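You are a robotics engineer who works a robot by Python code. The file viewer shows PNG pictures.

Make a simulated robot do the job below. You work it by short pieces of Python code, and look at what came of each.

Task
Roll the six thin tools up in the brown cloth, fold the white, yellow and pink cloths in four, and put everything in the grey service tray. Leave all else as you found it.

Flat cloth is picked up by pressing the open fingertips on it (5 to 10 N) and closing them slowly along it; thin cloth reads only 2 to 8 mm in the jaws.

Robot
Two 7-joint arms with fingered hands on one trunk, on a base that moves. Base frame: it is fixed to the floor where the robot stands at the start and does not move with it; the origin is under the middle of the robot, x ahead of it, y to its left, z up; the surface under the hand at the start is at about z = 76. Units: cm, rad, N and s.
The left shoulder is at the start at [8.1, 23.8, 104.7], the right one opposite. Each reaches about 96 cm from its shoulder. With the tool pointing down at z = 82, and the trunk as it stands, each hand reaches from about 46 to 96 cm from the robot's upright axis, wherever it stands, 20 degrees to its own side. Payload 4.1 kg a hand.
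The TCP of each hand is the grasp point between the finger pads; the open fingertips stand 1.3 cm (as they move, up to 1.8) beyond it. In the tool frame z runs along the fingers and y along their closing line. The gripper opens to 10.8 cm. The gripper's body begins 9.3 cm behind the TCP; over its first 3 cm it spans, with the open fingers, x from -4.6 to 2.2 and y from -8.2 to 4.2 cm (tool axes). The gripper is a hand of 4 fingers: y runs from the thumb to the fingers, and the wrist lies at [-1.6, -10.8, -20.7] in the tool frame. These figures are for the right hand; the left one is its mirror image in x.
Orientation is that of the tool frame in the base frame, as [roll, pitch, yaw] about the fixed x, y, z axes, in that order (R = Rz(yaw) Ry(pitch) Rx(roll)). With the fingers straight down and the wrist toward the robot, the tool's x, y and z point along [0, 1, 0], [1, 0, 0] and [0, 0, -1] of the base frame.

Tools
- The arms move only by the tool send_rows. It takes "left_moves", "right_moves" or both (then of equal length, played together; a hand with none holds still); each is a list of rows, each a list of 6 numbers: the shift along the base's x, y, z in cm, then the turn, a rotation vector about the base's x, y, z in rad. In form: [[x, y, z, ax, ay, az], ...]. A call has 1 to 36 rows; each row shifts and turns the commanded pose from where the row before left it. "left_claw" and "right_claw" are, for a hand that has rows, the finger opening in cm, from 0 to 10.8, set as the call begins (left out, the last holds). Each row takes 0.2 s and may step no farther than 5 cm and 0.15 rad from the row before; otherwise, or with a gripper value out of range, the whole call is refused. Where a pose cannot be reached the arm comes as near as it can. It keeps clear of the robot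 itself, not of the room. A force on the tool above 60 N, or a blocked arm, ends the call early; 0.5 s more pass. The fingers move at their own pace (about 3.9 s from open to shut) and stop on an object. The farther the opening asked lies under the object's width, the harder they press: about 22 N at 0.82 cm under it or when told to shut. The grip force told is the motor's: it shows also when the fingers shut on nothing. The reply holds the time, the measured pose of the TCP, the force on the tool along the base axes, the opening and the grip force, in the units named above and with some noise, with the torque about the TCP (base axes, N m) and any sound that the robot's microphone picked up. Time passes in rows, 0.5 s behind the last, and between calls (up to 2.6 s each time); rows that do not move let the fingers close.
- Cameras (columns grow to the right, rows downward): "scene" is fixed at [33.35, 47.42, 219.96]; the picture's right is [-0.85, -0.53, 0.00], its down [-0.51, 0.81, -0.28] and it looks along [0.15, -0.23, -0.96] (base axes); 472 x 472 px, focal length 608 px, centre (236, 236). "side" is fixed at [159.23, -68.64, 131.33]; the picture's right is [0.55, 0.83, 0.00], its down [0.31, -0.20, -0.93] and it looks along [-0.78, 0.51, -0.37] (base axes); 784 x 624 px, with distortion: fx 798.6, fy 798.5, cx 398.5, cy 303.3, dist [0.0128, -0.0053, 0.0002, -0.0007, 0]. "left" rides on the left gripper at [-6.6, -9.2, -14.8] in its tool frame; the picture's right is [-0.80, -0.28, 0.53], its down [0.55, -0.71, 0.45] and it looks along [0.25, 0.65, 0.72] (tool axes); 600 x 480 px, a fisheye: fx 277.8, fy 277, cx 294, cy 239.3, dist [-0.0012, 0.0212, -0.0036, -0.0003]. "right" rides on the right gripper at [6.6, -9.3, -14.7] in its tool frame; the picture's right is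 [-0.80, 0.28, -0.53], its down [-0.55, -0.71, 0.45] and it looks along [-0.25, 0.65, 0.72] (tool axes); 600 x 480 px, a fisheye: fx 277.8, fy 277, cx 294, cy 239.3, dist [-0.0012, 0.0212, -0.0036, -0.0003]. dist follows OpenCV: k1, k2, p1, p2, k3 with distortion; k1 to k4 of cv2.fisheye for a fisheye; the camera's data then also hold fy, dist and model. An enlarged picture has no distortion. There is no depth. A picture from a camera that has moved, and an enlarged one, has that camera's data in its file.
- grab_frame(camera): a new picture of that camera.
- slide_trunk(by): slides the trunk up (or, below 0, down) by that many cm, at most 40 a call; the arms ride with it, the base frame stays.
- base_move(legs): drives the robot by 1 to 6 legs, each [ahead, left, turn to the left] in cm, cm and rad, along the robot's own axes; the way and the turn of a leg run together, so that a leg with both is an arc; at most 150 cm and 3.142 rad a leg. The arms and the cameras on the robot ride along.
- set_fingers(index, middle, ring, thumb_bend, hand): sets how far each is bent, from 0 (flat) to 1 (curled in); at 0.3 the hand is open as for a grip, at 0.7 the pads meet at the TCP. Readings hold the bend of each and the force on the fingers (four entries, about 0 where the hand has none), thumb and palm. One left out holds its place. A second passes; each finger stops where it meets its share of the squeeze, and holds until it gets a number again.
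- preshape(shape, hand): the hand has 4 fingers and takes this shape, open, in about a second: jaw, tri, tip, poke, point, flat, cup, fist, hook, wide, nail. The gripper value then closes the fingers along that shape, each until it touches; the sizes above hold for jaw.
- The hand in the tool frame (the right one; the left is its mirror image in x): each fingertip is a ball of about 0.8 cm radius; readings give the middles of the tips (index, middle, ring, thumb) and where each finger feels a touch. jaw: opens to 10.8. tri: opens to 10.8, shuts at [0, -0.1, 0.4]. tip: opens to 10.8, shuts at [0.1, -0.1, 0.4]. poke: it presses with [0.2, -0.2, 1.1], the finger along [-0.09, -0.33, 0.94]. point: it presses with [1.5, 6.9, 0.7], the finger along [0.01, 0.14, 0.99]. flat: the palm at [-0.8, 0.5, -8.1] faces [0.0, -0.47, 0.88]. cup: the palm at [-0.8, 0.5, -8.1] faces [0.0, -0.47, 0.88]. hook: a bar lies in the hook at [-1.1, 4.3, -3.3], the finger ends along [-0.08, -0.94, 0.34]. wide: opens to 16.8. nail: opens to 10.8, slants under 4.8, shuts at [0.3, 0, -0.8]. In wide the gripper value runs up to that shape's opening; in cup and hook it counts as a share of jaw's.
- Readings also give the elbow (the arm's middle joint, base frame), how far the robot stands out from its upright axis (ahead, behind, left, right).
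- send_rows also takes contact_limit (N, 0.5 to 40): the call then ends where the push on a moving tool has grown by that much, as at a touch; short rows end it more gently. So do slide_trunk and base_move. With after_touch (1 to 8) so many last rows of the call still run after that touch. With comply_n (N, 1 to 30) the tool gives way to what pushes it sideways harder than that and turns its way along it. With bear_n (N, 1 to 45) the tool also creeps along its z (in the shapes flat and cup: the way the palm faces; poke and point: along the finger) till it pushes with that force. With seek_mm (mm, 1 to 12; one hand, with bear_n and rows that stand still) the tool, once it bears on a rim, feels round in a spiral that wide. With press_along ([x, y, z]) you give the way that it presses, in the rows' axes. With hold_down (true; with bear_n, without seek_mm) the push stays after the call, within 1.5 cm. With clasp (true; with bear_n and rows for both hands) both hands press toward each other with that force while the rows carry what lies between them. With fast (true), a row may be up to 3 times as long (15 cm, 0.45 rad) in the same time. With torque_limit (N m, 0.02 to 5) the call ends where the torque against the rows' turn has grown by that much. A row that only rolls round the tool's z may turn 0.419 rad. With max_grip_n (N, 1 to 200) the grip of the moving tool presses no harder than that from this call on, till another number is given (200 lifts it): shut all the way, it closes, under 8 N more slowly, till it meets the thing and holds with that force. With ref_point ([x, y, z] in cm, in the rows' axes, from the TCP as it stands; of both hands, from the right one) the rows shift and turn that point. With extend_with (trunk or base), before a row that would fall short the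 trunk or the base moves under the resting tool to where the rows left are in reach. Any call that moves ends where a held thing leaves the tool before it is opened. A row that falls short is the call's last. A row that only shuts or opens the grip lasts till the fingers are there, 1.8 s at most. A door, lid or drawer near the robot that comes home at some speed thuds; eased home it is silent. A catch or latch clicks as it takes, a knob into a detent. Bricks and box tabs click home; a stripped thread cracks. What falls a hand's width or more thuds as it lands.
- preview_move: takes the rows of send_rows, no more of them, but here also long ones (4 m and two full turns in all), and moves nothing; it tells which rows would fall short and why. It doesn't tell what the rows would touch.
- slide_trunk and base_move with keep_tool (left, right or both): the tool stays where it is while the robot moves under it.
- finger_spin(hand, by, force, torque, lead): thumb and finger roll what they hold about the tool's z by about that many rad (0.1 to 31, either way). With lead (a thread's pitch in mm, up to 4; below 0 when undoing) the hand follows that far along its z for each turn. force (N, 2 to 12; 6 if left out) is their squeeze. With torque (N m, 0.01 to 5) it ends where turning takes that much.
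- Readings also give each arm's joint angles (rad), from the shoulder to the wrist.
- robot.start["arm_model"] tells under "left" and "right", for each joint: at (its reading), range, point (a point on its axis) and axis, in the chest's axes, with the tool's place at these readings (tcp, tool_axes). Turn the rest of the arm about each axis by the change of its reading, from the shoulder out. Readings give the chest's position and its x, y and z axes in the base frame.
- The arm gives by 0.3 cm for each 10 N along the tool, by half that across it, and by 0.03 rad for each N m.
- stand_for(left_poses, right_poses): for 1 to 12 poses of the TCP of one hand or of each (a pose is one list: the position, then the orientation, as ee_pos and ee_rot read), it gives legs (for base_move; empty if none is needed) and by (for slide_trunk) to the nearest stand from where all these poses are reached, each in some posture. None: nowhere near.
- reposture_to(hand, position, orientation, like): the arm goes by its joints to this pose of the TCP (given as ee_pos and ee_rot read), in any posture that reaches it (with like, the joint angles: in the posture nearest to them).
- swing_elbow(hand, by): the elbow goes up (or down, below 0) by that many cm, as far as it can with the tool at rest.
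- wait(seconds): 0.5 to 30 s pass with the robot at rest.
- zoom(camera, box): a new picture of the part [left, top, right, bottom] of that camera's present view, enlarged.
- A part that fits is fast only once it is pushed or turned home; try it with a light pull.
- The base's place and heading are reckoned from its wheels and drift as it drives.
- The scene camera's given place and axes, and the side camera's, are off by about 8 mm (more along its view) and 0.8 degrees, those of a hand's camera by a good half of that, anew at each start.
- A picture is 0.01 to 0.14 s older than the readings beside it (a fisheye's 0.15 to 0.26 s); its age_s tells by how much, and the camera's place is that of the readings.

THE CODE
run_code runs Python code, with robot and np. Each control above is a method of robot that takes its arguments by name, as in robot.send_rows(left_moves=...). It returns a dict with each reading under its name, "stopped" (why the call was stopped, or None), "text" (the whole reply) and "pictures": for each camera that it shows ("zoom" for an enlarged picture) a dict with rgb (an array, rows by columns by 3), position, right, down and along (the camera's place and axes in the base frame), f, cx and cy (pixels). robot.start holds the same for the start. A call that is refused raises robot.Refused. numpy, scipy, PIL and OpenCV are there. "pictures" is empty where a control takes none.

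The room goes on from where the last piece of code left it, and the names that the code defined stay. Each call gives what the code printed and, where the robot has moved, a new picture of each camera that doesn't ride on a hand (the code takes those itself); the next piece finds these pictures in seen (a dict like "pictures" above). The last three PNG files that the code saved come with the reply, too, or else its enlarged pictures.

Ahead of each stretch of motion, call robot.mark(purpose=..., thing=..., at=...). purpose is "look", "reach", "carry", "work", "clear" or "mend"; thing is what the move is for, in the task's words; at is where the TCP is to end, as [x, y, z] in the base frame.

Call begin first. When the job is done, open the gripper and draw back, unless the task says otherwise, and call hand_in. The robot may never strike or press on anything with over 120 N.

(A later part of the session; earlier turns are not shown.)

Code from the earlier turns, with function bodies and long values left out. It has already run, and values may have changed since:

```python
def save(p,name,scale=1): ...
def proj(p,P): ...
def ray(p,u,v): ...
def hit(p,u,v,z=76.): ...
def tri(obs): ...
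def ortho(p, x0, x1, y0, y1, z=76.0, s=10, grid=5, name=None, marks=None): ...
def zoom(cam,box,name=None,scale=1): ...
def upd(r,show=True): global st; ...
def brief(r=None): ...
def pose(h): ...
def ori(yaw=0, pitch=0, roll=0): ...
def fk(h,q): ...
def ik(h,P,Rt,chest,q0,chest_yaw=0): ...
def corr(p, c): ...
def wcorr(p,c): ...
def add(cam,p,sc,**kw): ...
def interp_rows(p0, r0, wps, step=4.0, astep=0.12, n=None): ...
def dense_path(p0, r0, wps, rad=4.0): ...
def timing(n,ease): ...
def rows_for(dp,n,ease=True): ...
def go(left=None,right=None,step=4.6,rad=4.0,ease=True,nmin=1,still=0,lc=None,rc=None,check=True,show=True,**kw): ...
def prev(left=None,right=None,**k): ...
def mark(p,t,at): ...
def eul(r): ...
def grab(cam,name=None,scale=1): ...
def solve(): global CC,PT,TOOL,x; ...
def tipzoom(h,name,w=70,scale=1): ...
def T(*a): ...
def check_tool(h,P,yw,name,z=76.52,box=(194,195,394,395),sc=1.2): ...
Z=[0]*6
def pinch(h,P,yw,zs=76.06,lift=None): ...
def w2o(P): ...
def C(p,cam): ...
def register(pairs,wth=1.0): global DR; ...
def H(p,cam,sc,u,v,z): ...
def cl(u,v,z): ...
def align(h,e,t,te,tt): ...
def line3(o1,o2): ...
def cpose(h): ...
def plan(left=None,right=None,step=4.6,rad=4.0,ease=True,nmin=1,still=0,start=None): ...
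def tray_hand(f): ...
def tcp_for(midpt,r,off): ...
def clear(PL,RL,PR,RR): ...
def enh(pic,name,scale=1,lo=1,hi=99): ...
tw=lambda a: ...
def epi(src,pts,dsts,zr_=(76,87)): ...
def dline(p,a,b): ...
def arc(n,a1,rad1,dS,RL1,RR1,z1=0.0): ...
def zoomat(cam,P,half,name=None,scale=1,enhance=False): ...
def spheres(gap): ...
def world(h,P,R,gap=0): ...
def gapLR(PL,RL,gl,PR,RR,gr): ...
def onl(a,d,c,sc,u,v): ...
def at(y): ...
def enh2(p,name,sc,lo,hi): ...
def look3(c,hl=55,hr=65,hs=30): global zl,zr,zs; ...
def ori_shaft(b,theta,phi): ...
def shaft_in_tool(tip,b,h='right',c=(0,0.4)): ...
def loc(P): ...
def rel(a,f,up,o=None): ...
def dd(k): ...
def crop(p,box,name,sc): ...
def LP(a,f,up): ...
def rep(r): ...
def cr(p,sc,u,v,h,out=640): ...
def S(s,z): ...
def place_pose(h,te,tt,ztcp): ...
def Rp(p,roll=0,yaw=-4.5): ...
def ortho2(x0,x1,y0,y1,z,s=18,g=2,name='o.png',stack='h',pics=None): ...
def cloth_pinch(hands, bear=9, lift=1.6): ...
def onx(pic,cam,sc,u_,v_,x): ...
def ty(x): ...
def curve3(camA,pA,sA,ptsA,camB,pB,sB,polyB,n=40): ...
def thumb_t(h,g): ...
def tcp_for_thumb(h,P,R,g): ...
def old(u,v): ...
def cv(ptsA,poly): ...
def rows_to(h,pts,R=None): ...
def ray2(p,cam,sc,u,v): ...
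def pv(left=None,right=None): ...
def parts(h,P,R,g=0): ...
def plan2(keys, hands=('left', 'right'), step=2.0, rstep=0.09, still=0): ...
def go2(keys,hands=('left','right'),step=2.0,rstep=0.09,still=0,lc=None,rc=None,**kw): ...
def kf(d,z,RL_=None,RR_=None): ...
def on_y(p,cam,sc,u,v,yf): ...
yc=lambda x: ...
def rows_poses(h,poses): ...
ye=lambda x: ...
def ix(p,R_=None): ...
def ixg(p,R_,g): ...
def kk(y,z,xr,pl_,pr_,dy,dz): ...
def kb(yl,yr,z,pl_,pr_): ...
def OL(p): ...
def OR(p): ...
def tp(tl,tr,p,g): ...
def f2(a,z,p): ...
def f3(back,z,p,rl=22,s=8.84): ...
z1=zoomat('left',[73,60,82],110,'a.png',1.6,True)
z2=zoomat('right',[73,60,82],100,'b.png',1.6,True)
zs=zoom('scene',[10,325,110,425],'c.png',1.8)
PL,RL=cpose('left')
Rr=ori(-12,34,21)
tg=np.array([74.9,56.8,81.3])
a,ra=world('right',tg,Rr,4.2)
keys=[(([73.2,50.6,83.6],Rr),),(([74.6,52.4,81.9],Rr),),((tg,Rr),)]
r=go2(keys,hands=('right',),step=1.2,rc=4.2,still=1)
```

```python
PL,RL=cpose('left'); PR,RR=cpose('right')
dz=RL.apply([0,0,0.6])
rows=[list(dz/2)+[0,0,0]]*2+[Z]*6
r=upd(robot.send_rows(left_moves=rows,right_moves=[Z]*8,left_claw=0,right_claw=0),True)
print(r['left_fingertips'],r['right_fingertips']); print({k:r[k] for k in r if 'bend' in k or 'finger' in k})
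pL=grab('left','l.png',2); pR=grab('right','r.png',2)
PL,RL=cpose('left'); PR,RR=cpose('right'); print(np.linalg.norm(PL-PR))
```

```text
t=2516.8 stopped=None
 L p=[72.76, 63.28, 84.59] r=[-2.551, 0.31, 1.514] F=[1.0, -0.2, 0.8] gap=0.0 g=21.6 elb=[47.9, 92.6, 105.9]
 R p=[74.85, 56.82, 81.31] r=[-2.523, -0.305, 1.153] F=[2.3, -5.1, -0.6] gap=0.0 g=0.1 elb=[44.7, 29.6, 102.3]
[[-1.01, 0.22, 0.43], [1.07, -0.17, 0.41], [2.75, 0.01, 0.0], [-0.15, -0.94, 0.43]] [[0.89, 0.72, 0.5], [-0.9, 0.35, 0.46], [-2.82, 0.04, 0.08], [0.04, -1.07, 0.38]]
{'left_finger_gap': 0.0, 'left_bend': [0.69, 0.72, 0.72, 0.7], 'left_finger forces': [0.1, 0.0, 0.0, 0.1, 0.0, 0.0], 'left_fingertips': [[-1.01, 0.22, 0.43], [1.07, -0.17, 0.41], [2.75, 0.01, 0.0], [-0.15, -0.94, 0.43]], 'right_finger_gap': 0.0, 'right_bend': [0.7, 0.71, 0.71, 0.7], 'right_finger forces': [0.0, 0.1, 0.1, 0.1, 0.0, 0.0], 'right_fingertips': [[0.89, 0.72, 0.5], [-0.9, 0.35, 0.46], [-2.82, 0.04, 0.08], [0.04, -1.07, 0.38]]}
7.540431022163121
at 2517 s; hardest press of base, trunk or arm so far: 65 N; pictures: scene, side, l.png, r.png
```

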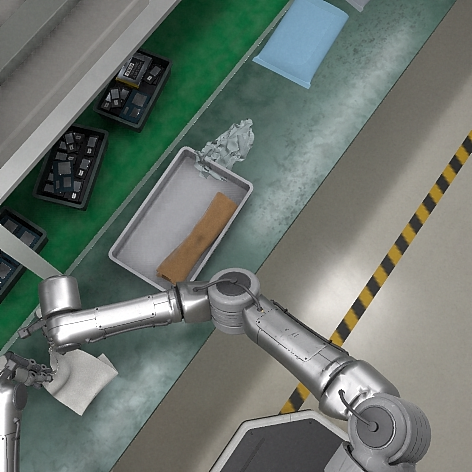

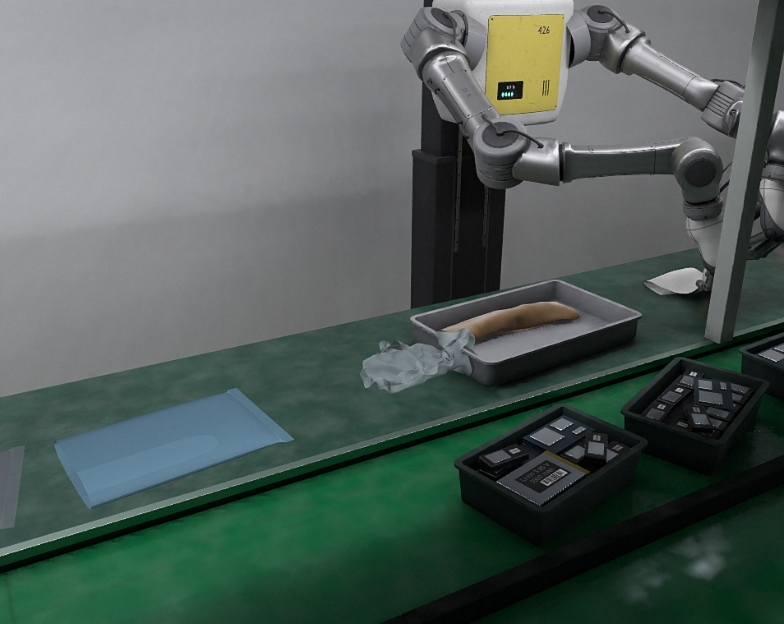

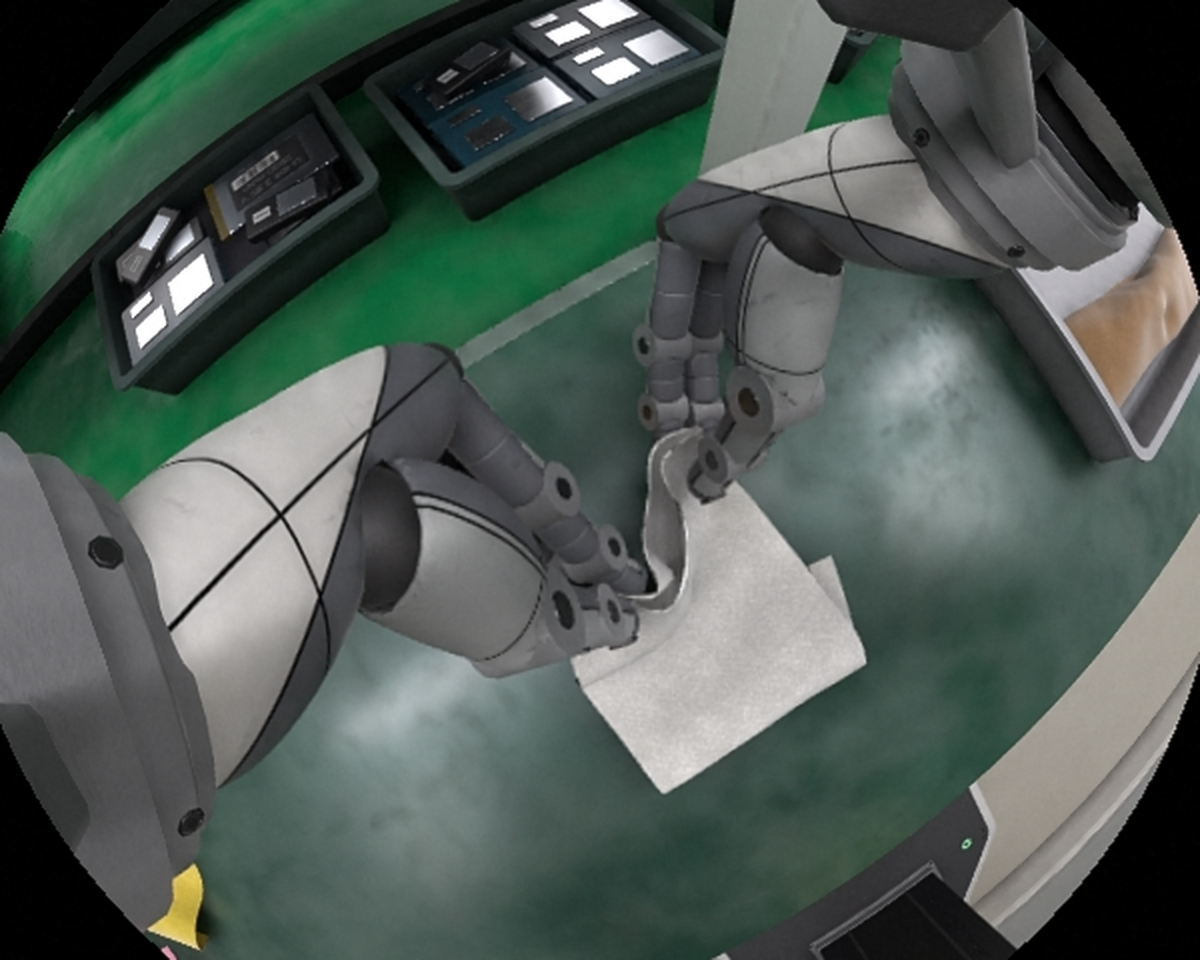

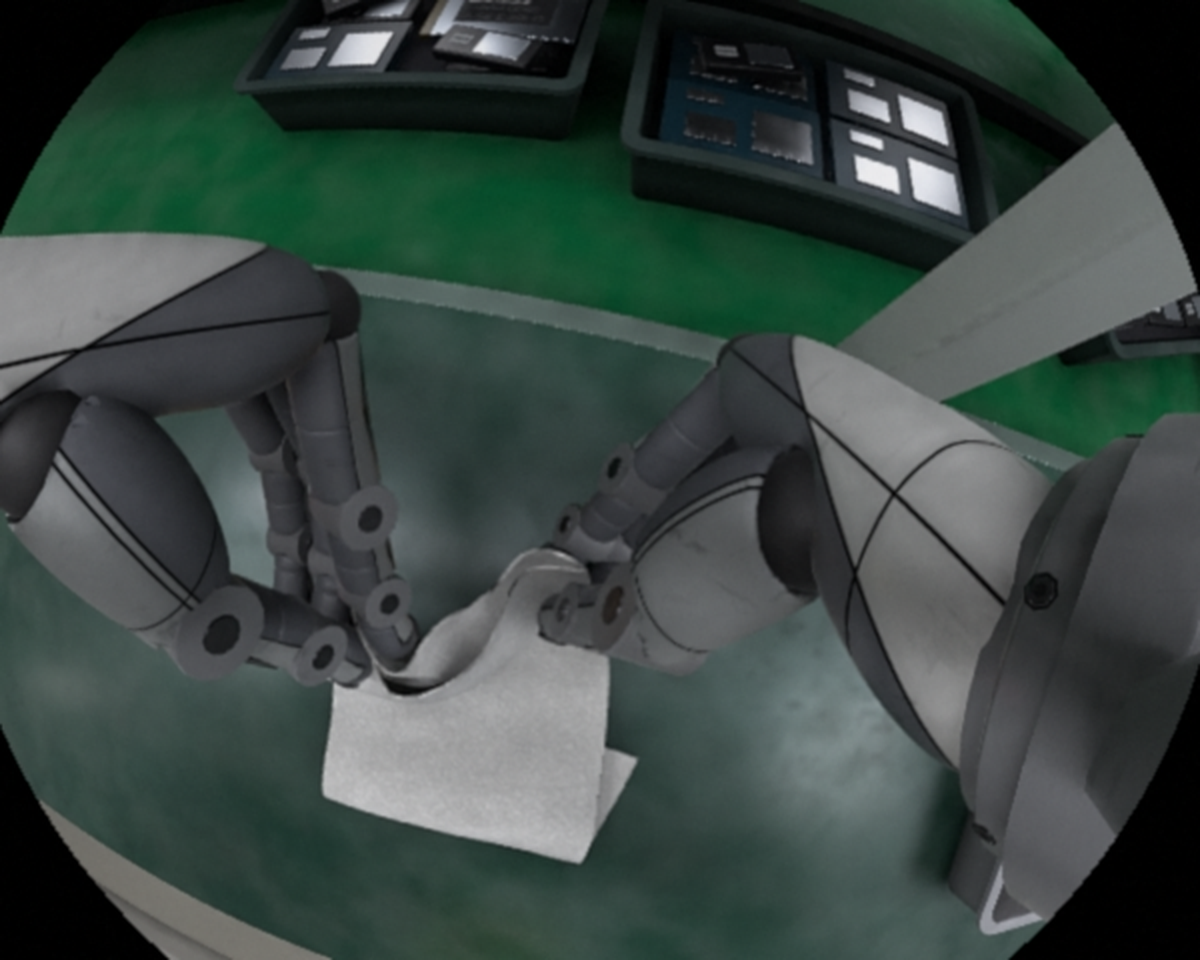

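```python
def sy(x,y,z,yw_,p,s=7.9,rl=21,dz=0):
    v_=np.array([-np.sin(np.radians(yw_)),np.cos(np.radians(yw_)),0]); m=np.array([x,y,z],float)
    return ((m+s/2*v_+[0,0,dz/2],ori(yw_,p,-rl)),(m-s/2*v_-[0,0,dz/2],ori(yw_,p,rl)))
keys=[sy(70.5,60,88,-8,24,7.6,dz=1.2),sy(62.5,59.5,93.5,-6,0),sy(53.5,59,92.5,-4,-20),sy(46,59,89.5,-3.5,-30)]
print(pv([k[0] for k in keys],[k[1] for k in keys]))
print([gapLR(*k[0],0,*k[1],0) for k in keys])
r=upd(robot.wait(seconds=0.5),True)
if r['right_grip_force' if 'right_grip_force' in r else [k for k in r if k.startswith('right') and 'grip' in k][0]]>5:
    mark('mend','white cloth',keys[-1][0][0])
    r=go2(keys,step=1.6,still=2)
pL=grab('left','l.png',2); pR=grab('right','r.png',2)
zs=zoom('scene',[30,330,172,472]); ortho(C(zs,'scene'),42,78,42,74,76.6,24,2,'a.png')
```

```text
every row is in reach
[(1.9, 15, 15), (2.1, 15, 15), (2.1, 15, 15), (2.1, 15, 15)]
t=2518.9 stopped=None
 L p=[72.76, 63.27, 84.58] r=[-2.551, 0.31, 1.514] F=[1.2, -0.5, 0.8] gap=0.0 g=22.1 elb=[47.9, 92.6, 105.9]
 R p=[74.85, 56.82, 81.31] r=[-2.521, -0.304, 1.152] F=[2.0, -4.6, -0.3] gap=0.0 g=22.1 elb=[44.7, 29.7, 102.3]
Traceback (most recent call last):
  File "code602", line 8, in <module>
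    if r['right_grip_force' if 'right_grip_force' in r else [k for k in r if k.startswith('right') and 'grip' in k][0]]>5:
                                                            ~~~~~~~~~~~~~~~~~~~~~~~~~~~~~~~~~~~~~~~~~~~~~~~~~~~~~~~^^^
IndexError: list index out of range
at 2519 s; hardest press of base, trunk or arm so far: 65 N; pictures: scene, side
```

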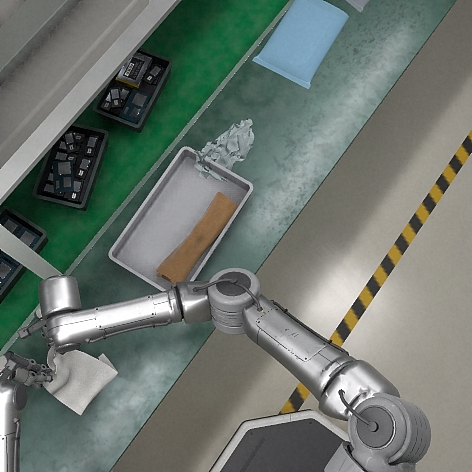

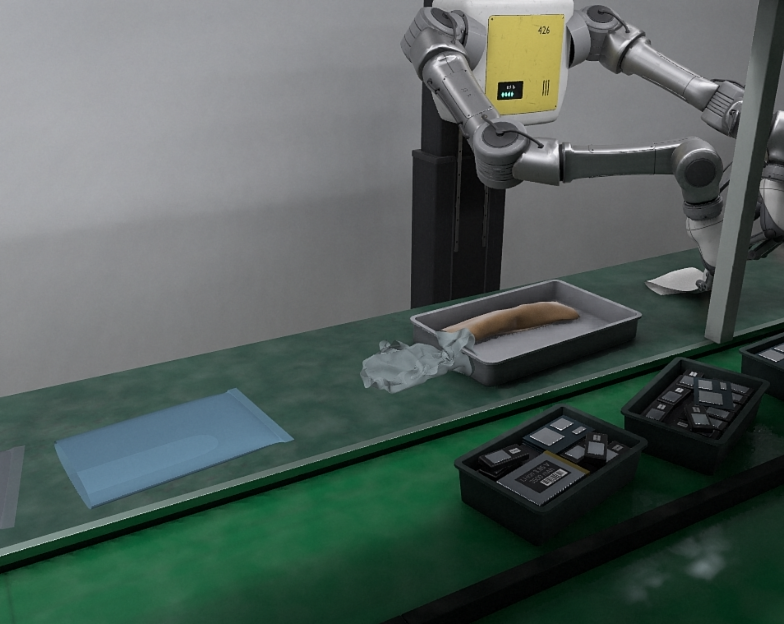

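```python
print([k for k in r if k.startswith('right')])
mark('mend','white cloth',keys[-1][0][0])
r=go2(keys,step=1.6,still=2)
pL=grab('left','l.png',2); pR=grab('right','r.png',2)
zs=zoom('scene',[30,330,172,472]); ortho(C(zs,'scene'),42,78,42,74,76.6,24,2,'a.png')
```

```text
['right_ee_pos', 'right_ee_rot', 'right_wrist_force', 'right_mean force', 'right_torque', 'right_finger_gap', 'right_grasp_force', 'right_shape', 'right_bend', 'right_finger forces', 'right_fingertips', 'right_joint angles', 'right_elbow']
t=2525.0 stopped=None
 L p=[46.18, 62.96, 89.54] r=[2.595, 0.317, 1.324] F=[2.0, 2.9, 1.6] gap=0.0 g=22.3 elb=[25.5, 104.6, 89.8]
 R p=[45.73, 54.98, 89.58] r=[2.591, -0.316, 1.7] F=[2.0, -2.4, -2.4] gap=0.0 g=21.6 elb=[24.5, 15.4, 90.5]
at 2525 s; hardest press of base, trunk or arm so far: 65 N; pictures: scene, side, l.png, r.png, a.png
```

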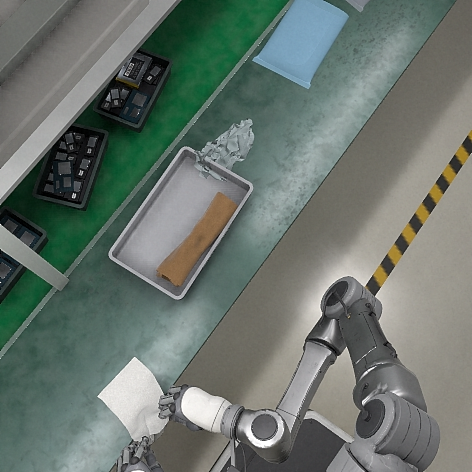

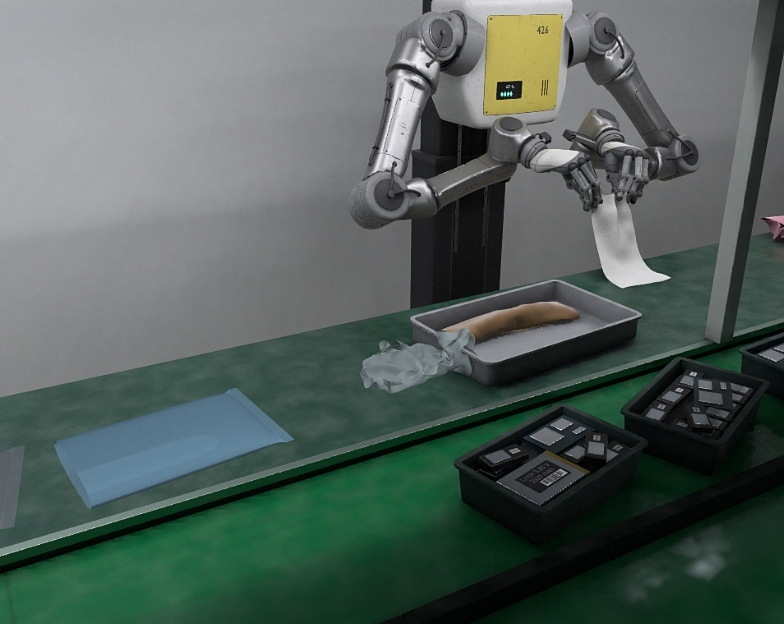

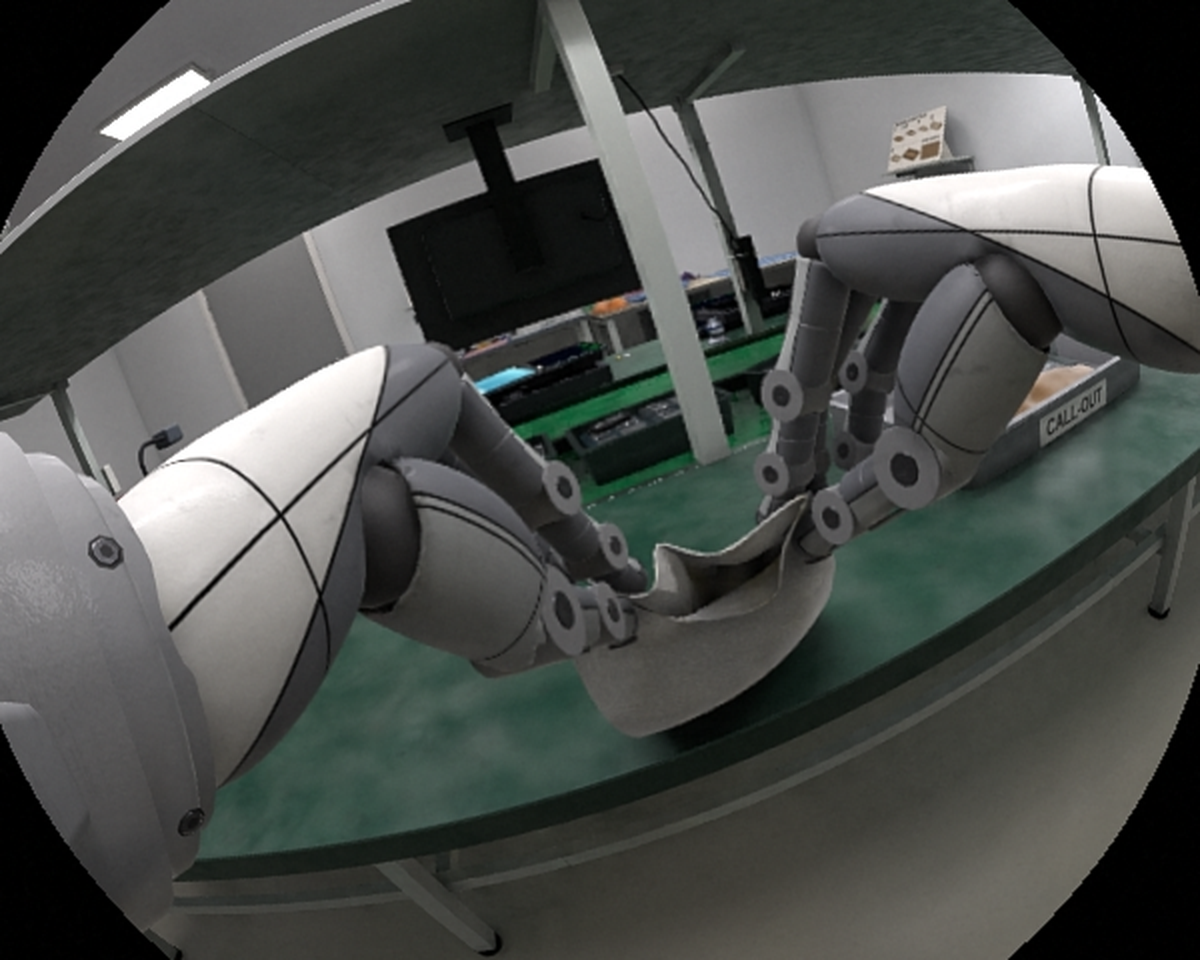

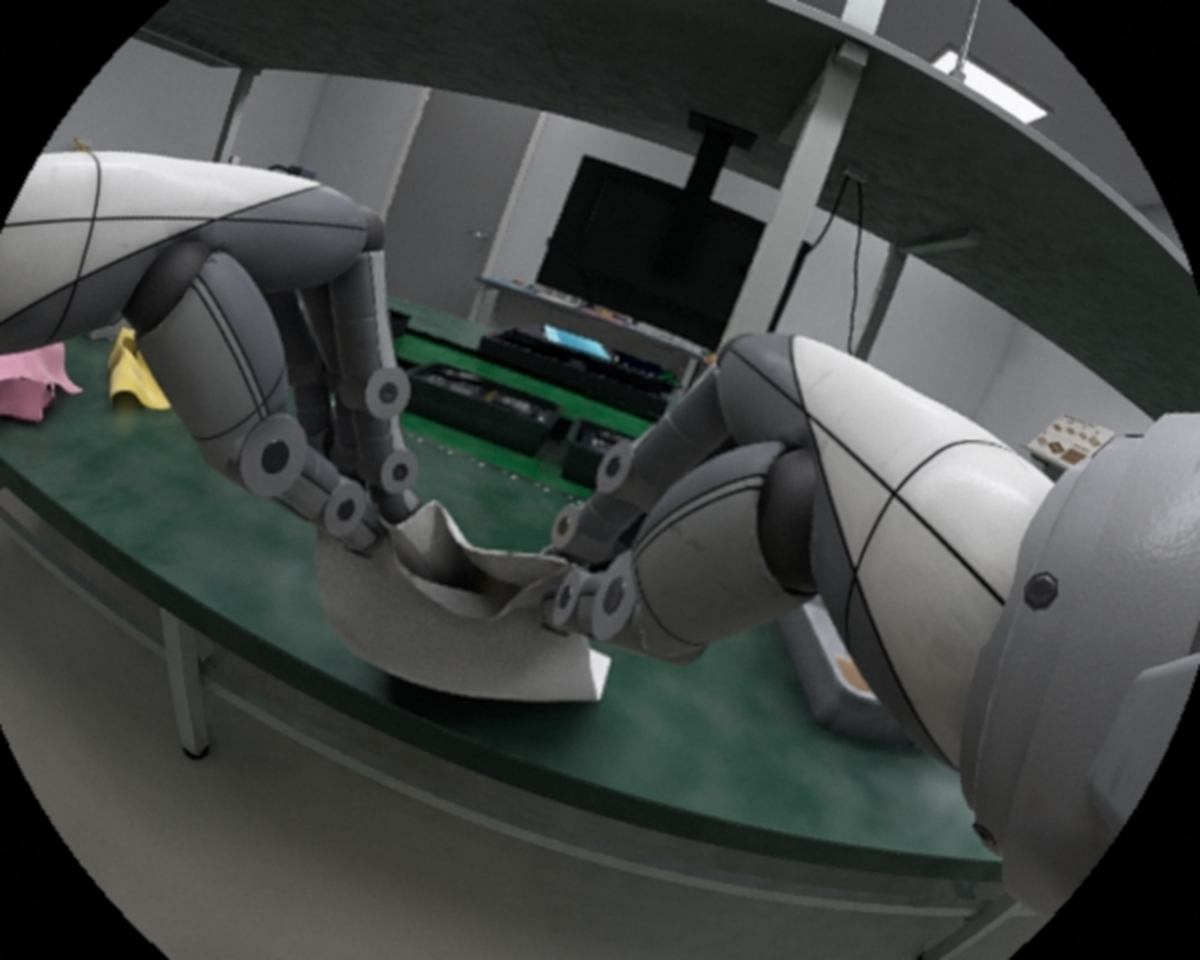

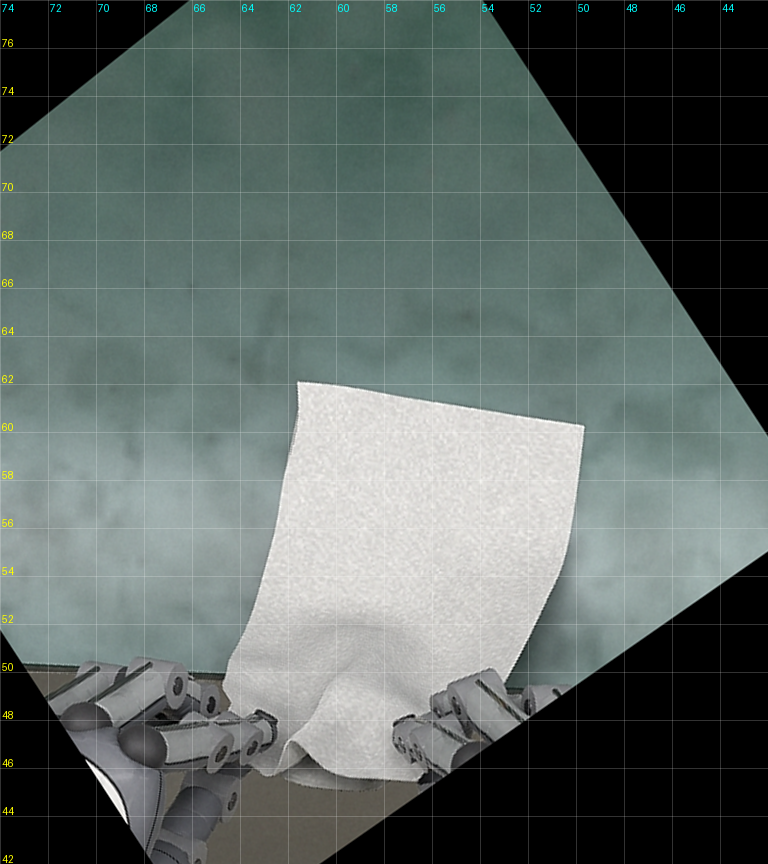

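```python
keys=[sy(44.3,58.7,88.7,-5,-30,8.3),sy(42.6,58.6,87.6,-6,-30,8.6),sy(43.2,58.5,86.0,-6,-22,8.6),sy(46.0,58.2,85.0,-6,-5,8.6)]
print(pv([k[0] for k in keys],[k[1] for k in keys]))
mark('work','white cloth',keys[-1][0][0])
r=go2(keys,step=1.1,still=2)
pL=grab('left','l.png',2); zs_=zoomat('side',(52,58,81),45,'s.png',1)
zs=zoom('scene',[60,340,192,472]); ortho(C(zs,'scene'),40,70,42,74,76.6,24,2,'a.png')
```

```text
every row is in reach
t=2528.9 stopped=None
 L p=[46.49, 62.45, 85.01] r=[3.039, 0.367, 1.426] F=[-0.3, 0.8, 0.1] gap=0.0 g=21.8 elb=[30.0, 104.5, 92.2]
 R p=[45.63, 53.93, 84.86] r=[3.05, -0.365, 1.501] F=[1.5, -2.5, -2.8] gap=0.0 g=21.9 elb=[25.8, 15.2, 91.3]
at 2529 s; hardest press of base, trunk or arm so far: 65 N; pictures: scene, side, l.png, s.png, a.png
```

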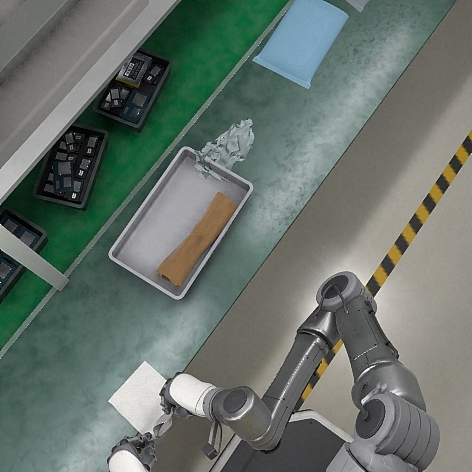

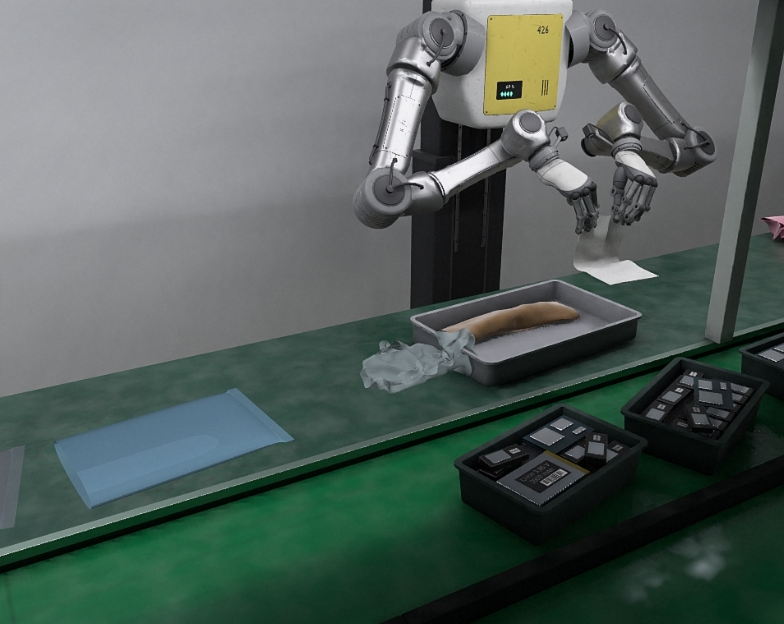

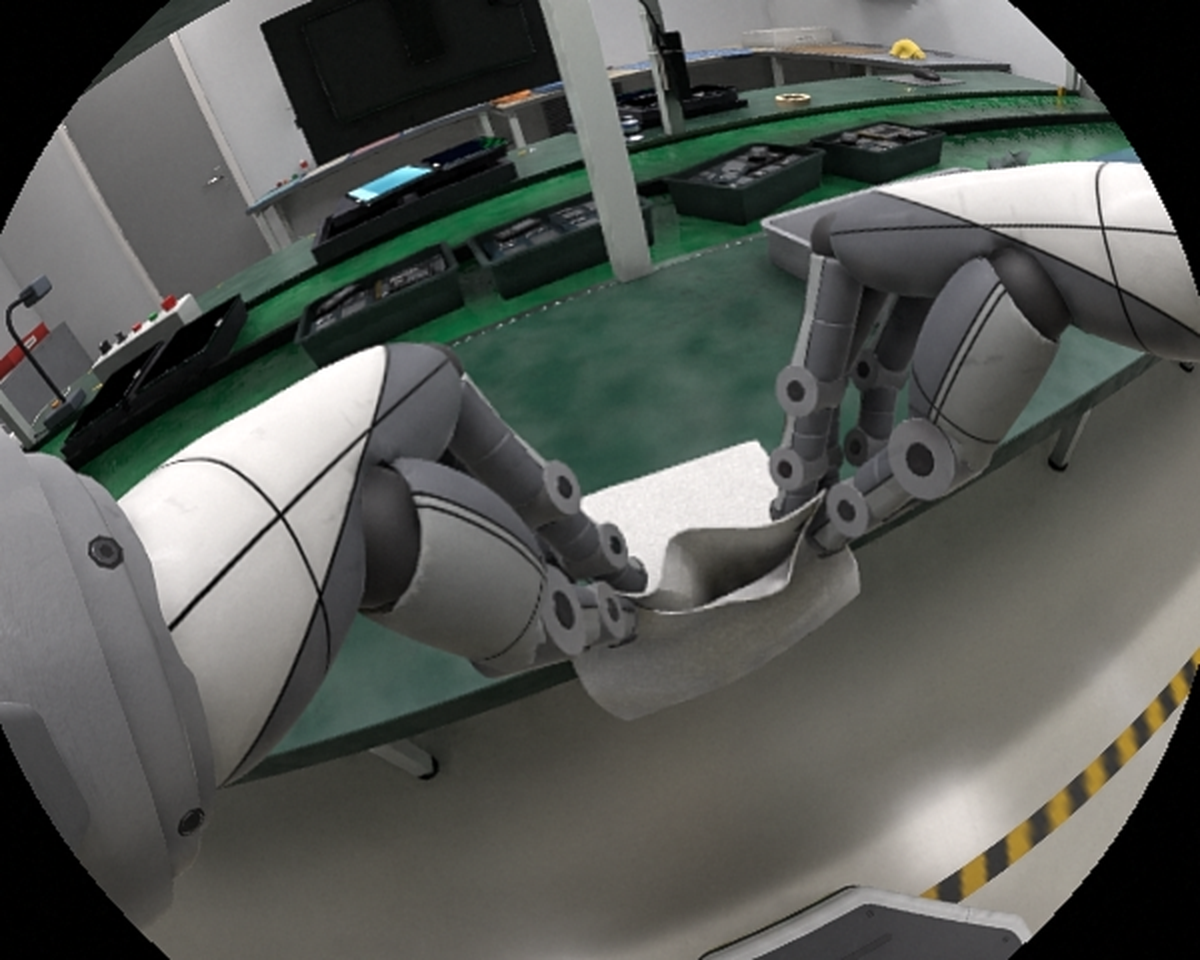

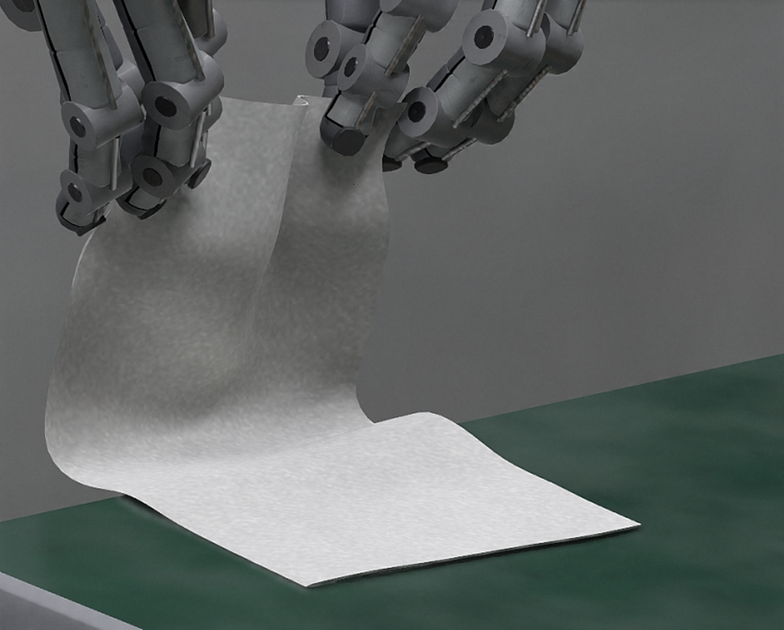

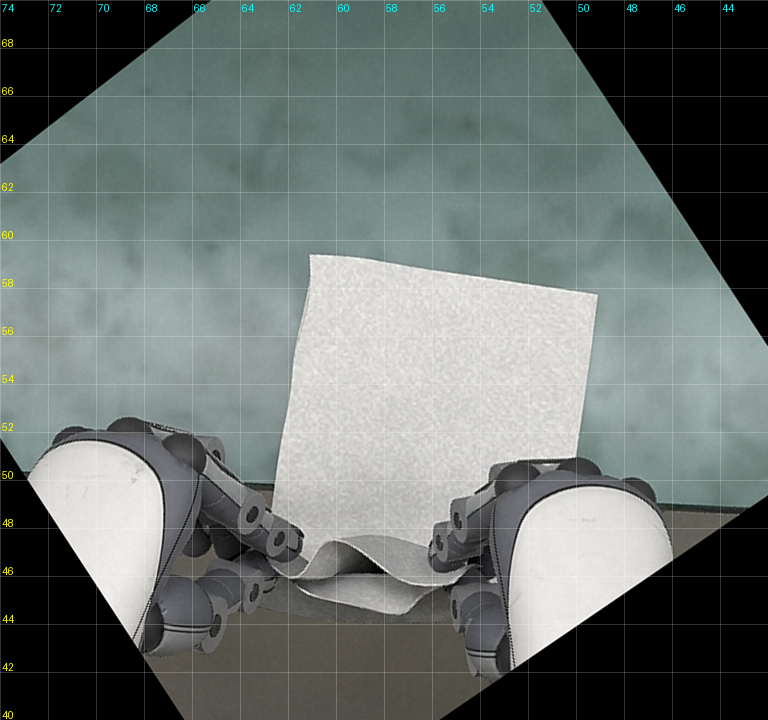

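```python
keys=[sy(49.8,57.2,84.0,-7.5,19,8.8),sy(53.3,56.45,81.9,-8,37,8.9),sy(56.2,55.95,79.5,-8,44,8.9)]
print(pv([k[0] for k in keys],[k[1] for k in keys]))
mark('work','white cloth',keys[-1][0][0])
r=go2(keys,step=1.0,still=2)
pL=grab('left','l.png',2); pR=grab('right','r.png',2)
zs=zoom('scene',[60,340,192,472]); ortho(C(zs,'scene'),40,70,42,74,76.6,24,2,'a.png')
```

```text
every row is in reach
t=2533.0 stopped=None
 L p=[56.81, 60.31, 79.44] r=[-2.341, 0.256, 1.692] F=[-1.2, -3.6, 1.5] gap=0.0 g=22.5 elb=[42.9, 96.3, 99.1]
 R p=[55.58, 51.51, 79.52] r=[-2.343, -0.262, 1.17] F=[2.2, -2.5, 0.2] gap=0.0 g=22.1 elb=[35.3, 17.4, 96.9]
at 2533 s; hardest press of base, trunk or arm so far: 65 N; pictures: scene, side, l.png, r.png, a.png
```

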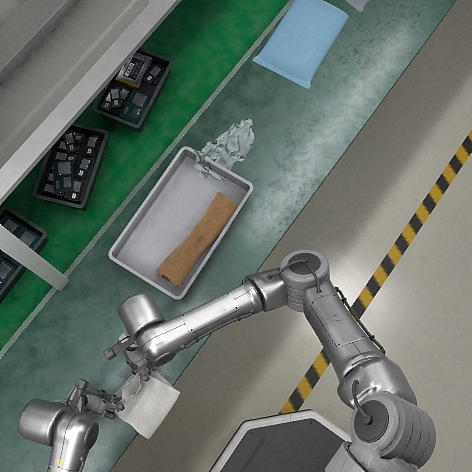

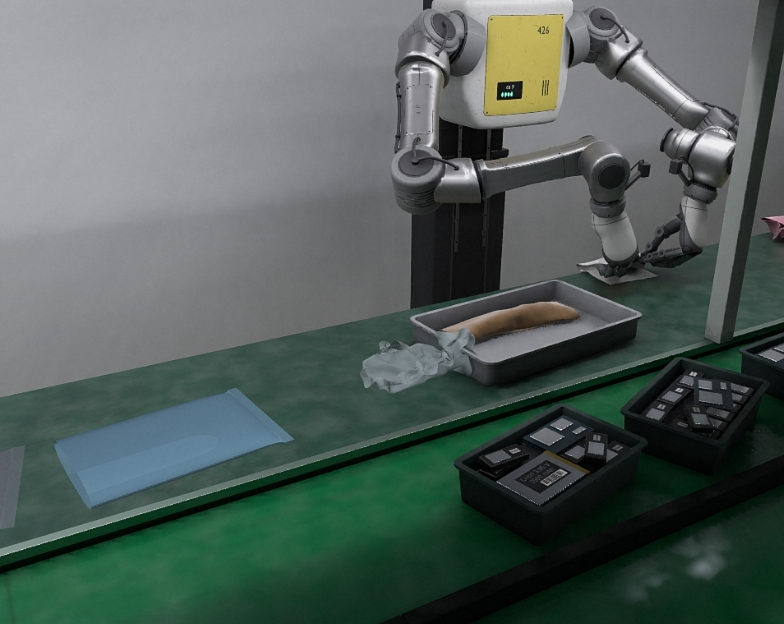

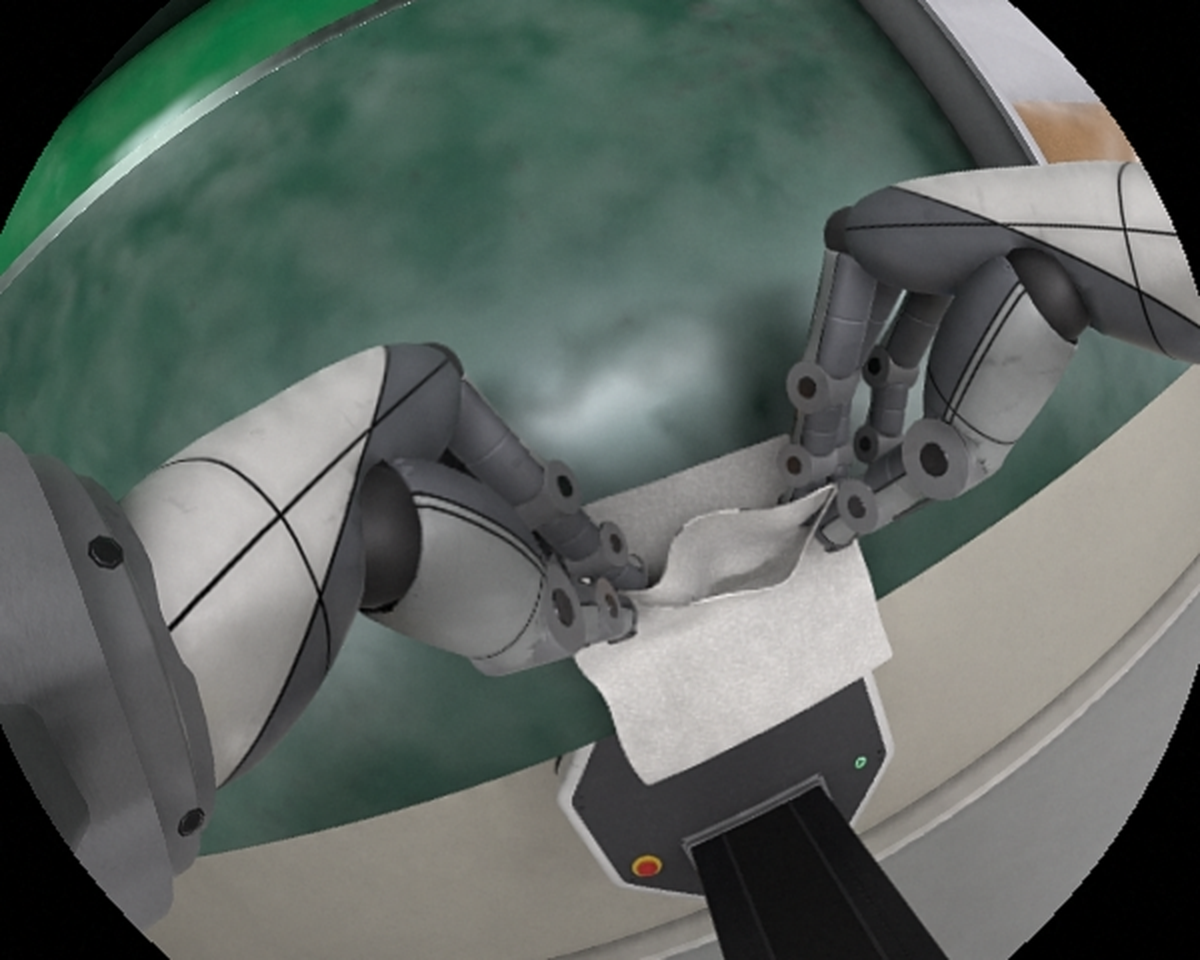

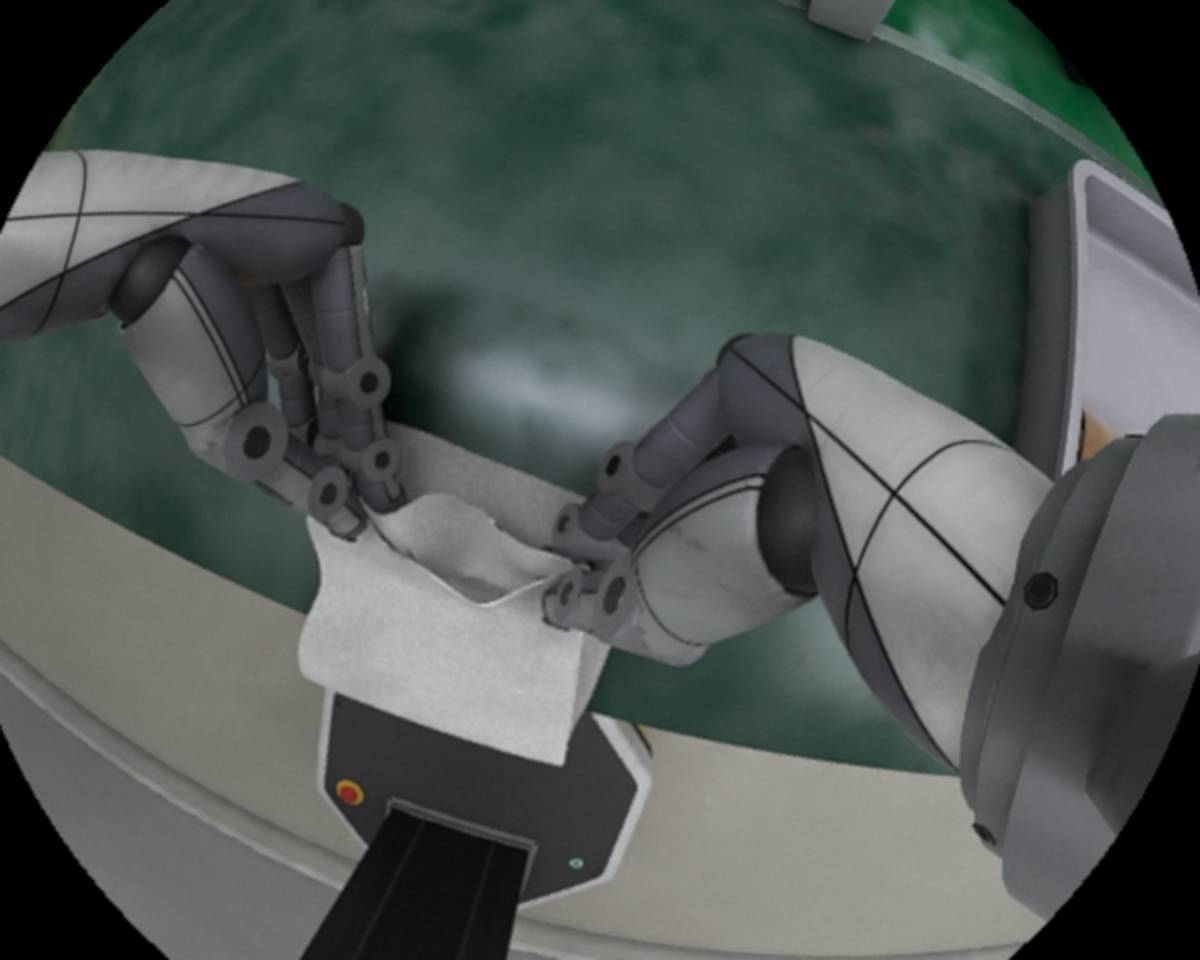

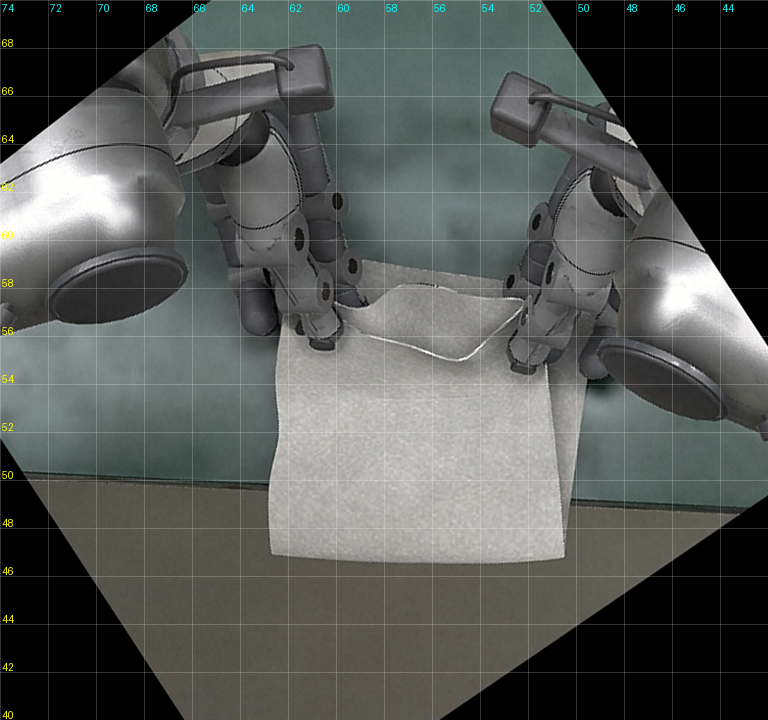

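```python
PL,RL=cpose('left'); PR,RR=cpose('right')
keys=[((PL+[1.1,-0.95,-0.1],ori(-10,45,-21)),(PR+[-0.4,-1.2,-0.1],ori(-10,45,21)))]
mark('work','white cloth',keys[-1][0][0])
r=go2(keys,step=0.6,still=1)
zs=zoom('scene',[60,340,192,472]); ortho(C(zs,'scene'),42,66,44,68,76.6,32,2,'a.png')
```

```text
t=2534.3 stopped=None
 L p=[57.87, 59.28, 79.39] r=[-2.316, 0.256, 1.664] F=[-1.8, -4.4, -0.6] gap=0.0 g=22.3 elb=[43.9, 94.5, 99.6]
 R p=[55.17, 50.34, 79.39] r=[-2.322, -0.25, 1.13] F=[4.3, -0.9, -0.6] gap=0.0 g=22.0 elb=[34.8, 16.4, 97.2]
at 2534 s; hardest press of base, trunk or arm so far: 65 N; pictures: scene, side, a.png
```

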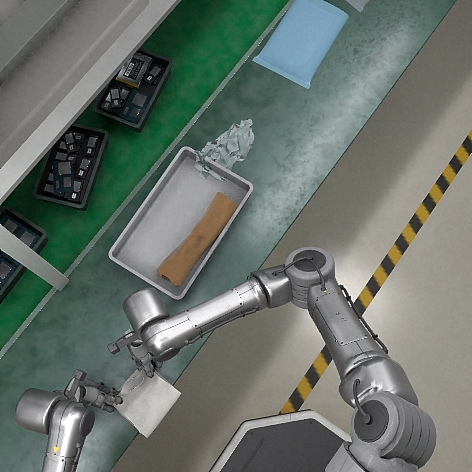

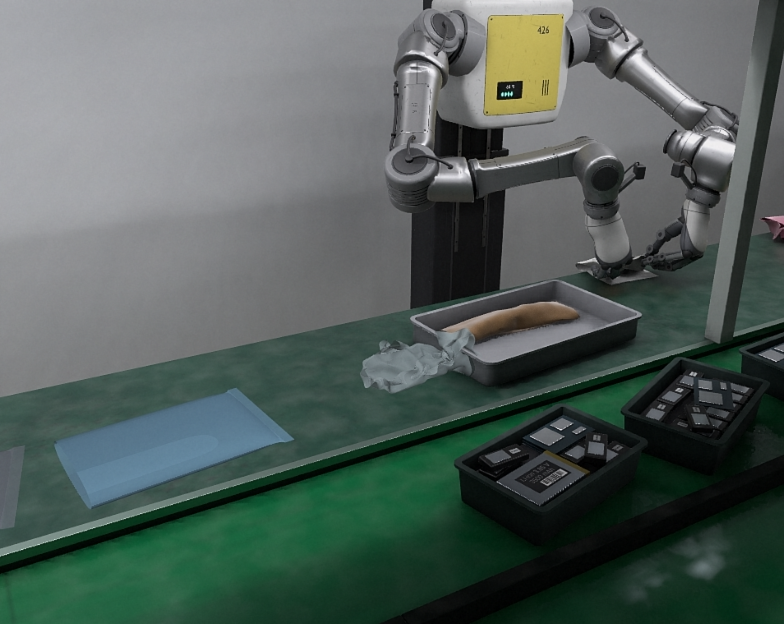

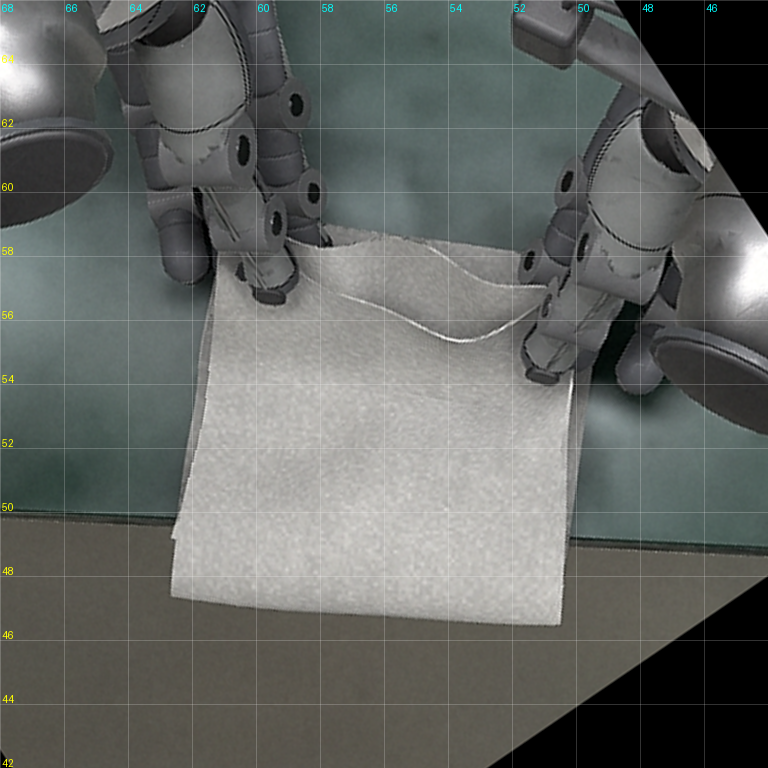

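```python
mark('clear','white cloth',cpose('right')[0])
r=upd(robot.send_rows(right_moves=[[0,-0.25,0,0,0,0],[0,-0.2,0,0,0,0]],left_moves=[[0,0.05,0,0,0,0]]*2),True)
r=upd(robot.set_fingers(index=0.6,thumb_bend=0.58,hand='left'),True); print(r['left_fingertips'],r['left_bend'])
r=upd(robot.send_rows(right_moves=[Z]*4,right_claw=2.0),True); print(r['left_fingertips'],r['right_fingertips'])
pL=zoomat('left',cpose('left')[0],110,'l.png',1); pR=zoomat('right',cpose('left')[0],70,'r.png',1)
zs=zoom('scene',[60,340,192,472]); ortho(C(zs,'scene'),42,66,44,68,76.6,32,2,'a.png')
```

```text
t=2535.2 stopped=None
 L p=[57.88, 59.29, 79.39] r=[-2.316, 0.257, 1.665] F=[-2.3, -7.4, -0.7] gap=0.0 g=21.7 elb=[43.9, 94.6, 99.6]
 R p=[55.19, 50.01, 79.38] r=[-2.321, -0.251, 1.131] F=[4.7, 1.7, -0.7] gap=0.0 g=21.5 elb=[34.6, 16.2, 97.3]
t=2536.5 stopped=None
 L p=[57.9, 59.45, 79.38] r=[-2.317, 0.255, 1.664] F=[0.8, -1.2, 0.9] gap=3.5 g=0.1 elb=[43.8, 94.7, 99.6]
 R p=[55.18, 49.84, 79.38] r=[-2.322, -0.249, 1.133] F=[3.1, -3.7, -0.7] gap=0.0 g=22.4 elb=[34.6, 16.1, 97.3]
[[-0.88, 2.25, 0.71], [1.08, -0.91, -0.12], [2.75, 0.01, 0.0], [0.16, -2.55, 0.38]] [0.56, 0.75, 0.72, 0.56]
t=2538.1 stopped=None
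 L p=[57.89, 59.44, 79.38] r=[-2.317, 0.255, 1.663] F=[0.7, -1.2, 0.9] gap=3.24 g=0.0 elb=[43.8, 94.7, 99.6]
 R p=[55.18, 49.85, 79.39] r=[-2.32, -0.248, 1.133] F=[3.1, -3.8, -0.7] gap=1.98 g=0.0 elb=[34.6, 16.1, 97.3]
[[-0.86, 2.11, 0.46], [1.08, -0.91, -0.12], [2.75, 0.01, 0.0], [0.16, -2.55, 0.38]] [[0.93, 1.64, 0.38], [-0.94, 1.77, 0.36], [-2.77, 1.88, 0.09], [-0.09, -1.83, 0.27]]
at 2538 s; hardest press of base, trunk or arm so far: 65 N; pictures: scene, side, l.png, r.png, a.png
```

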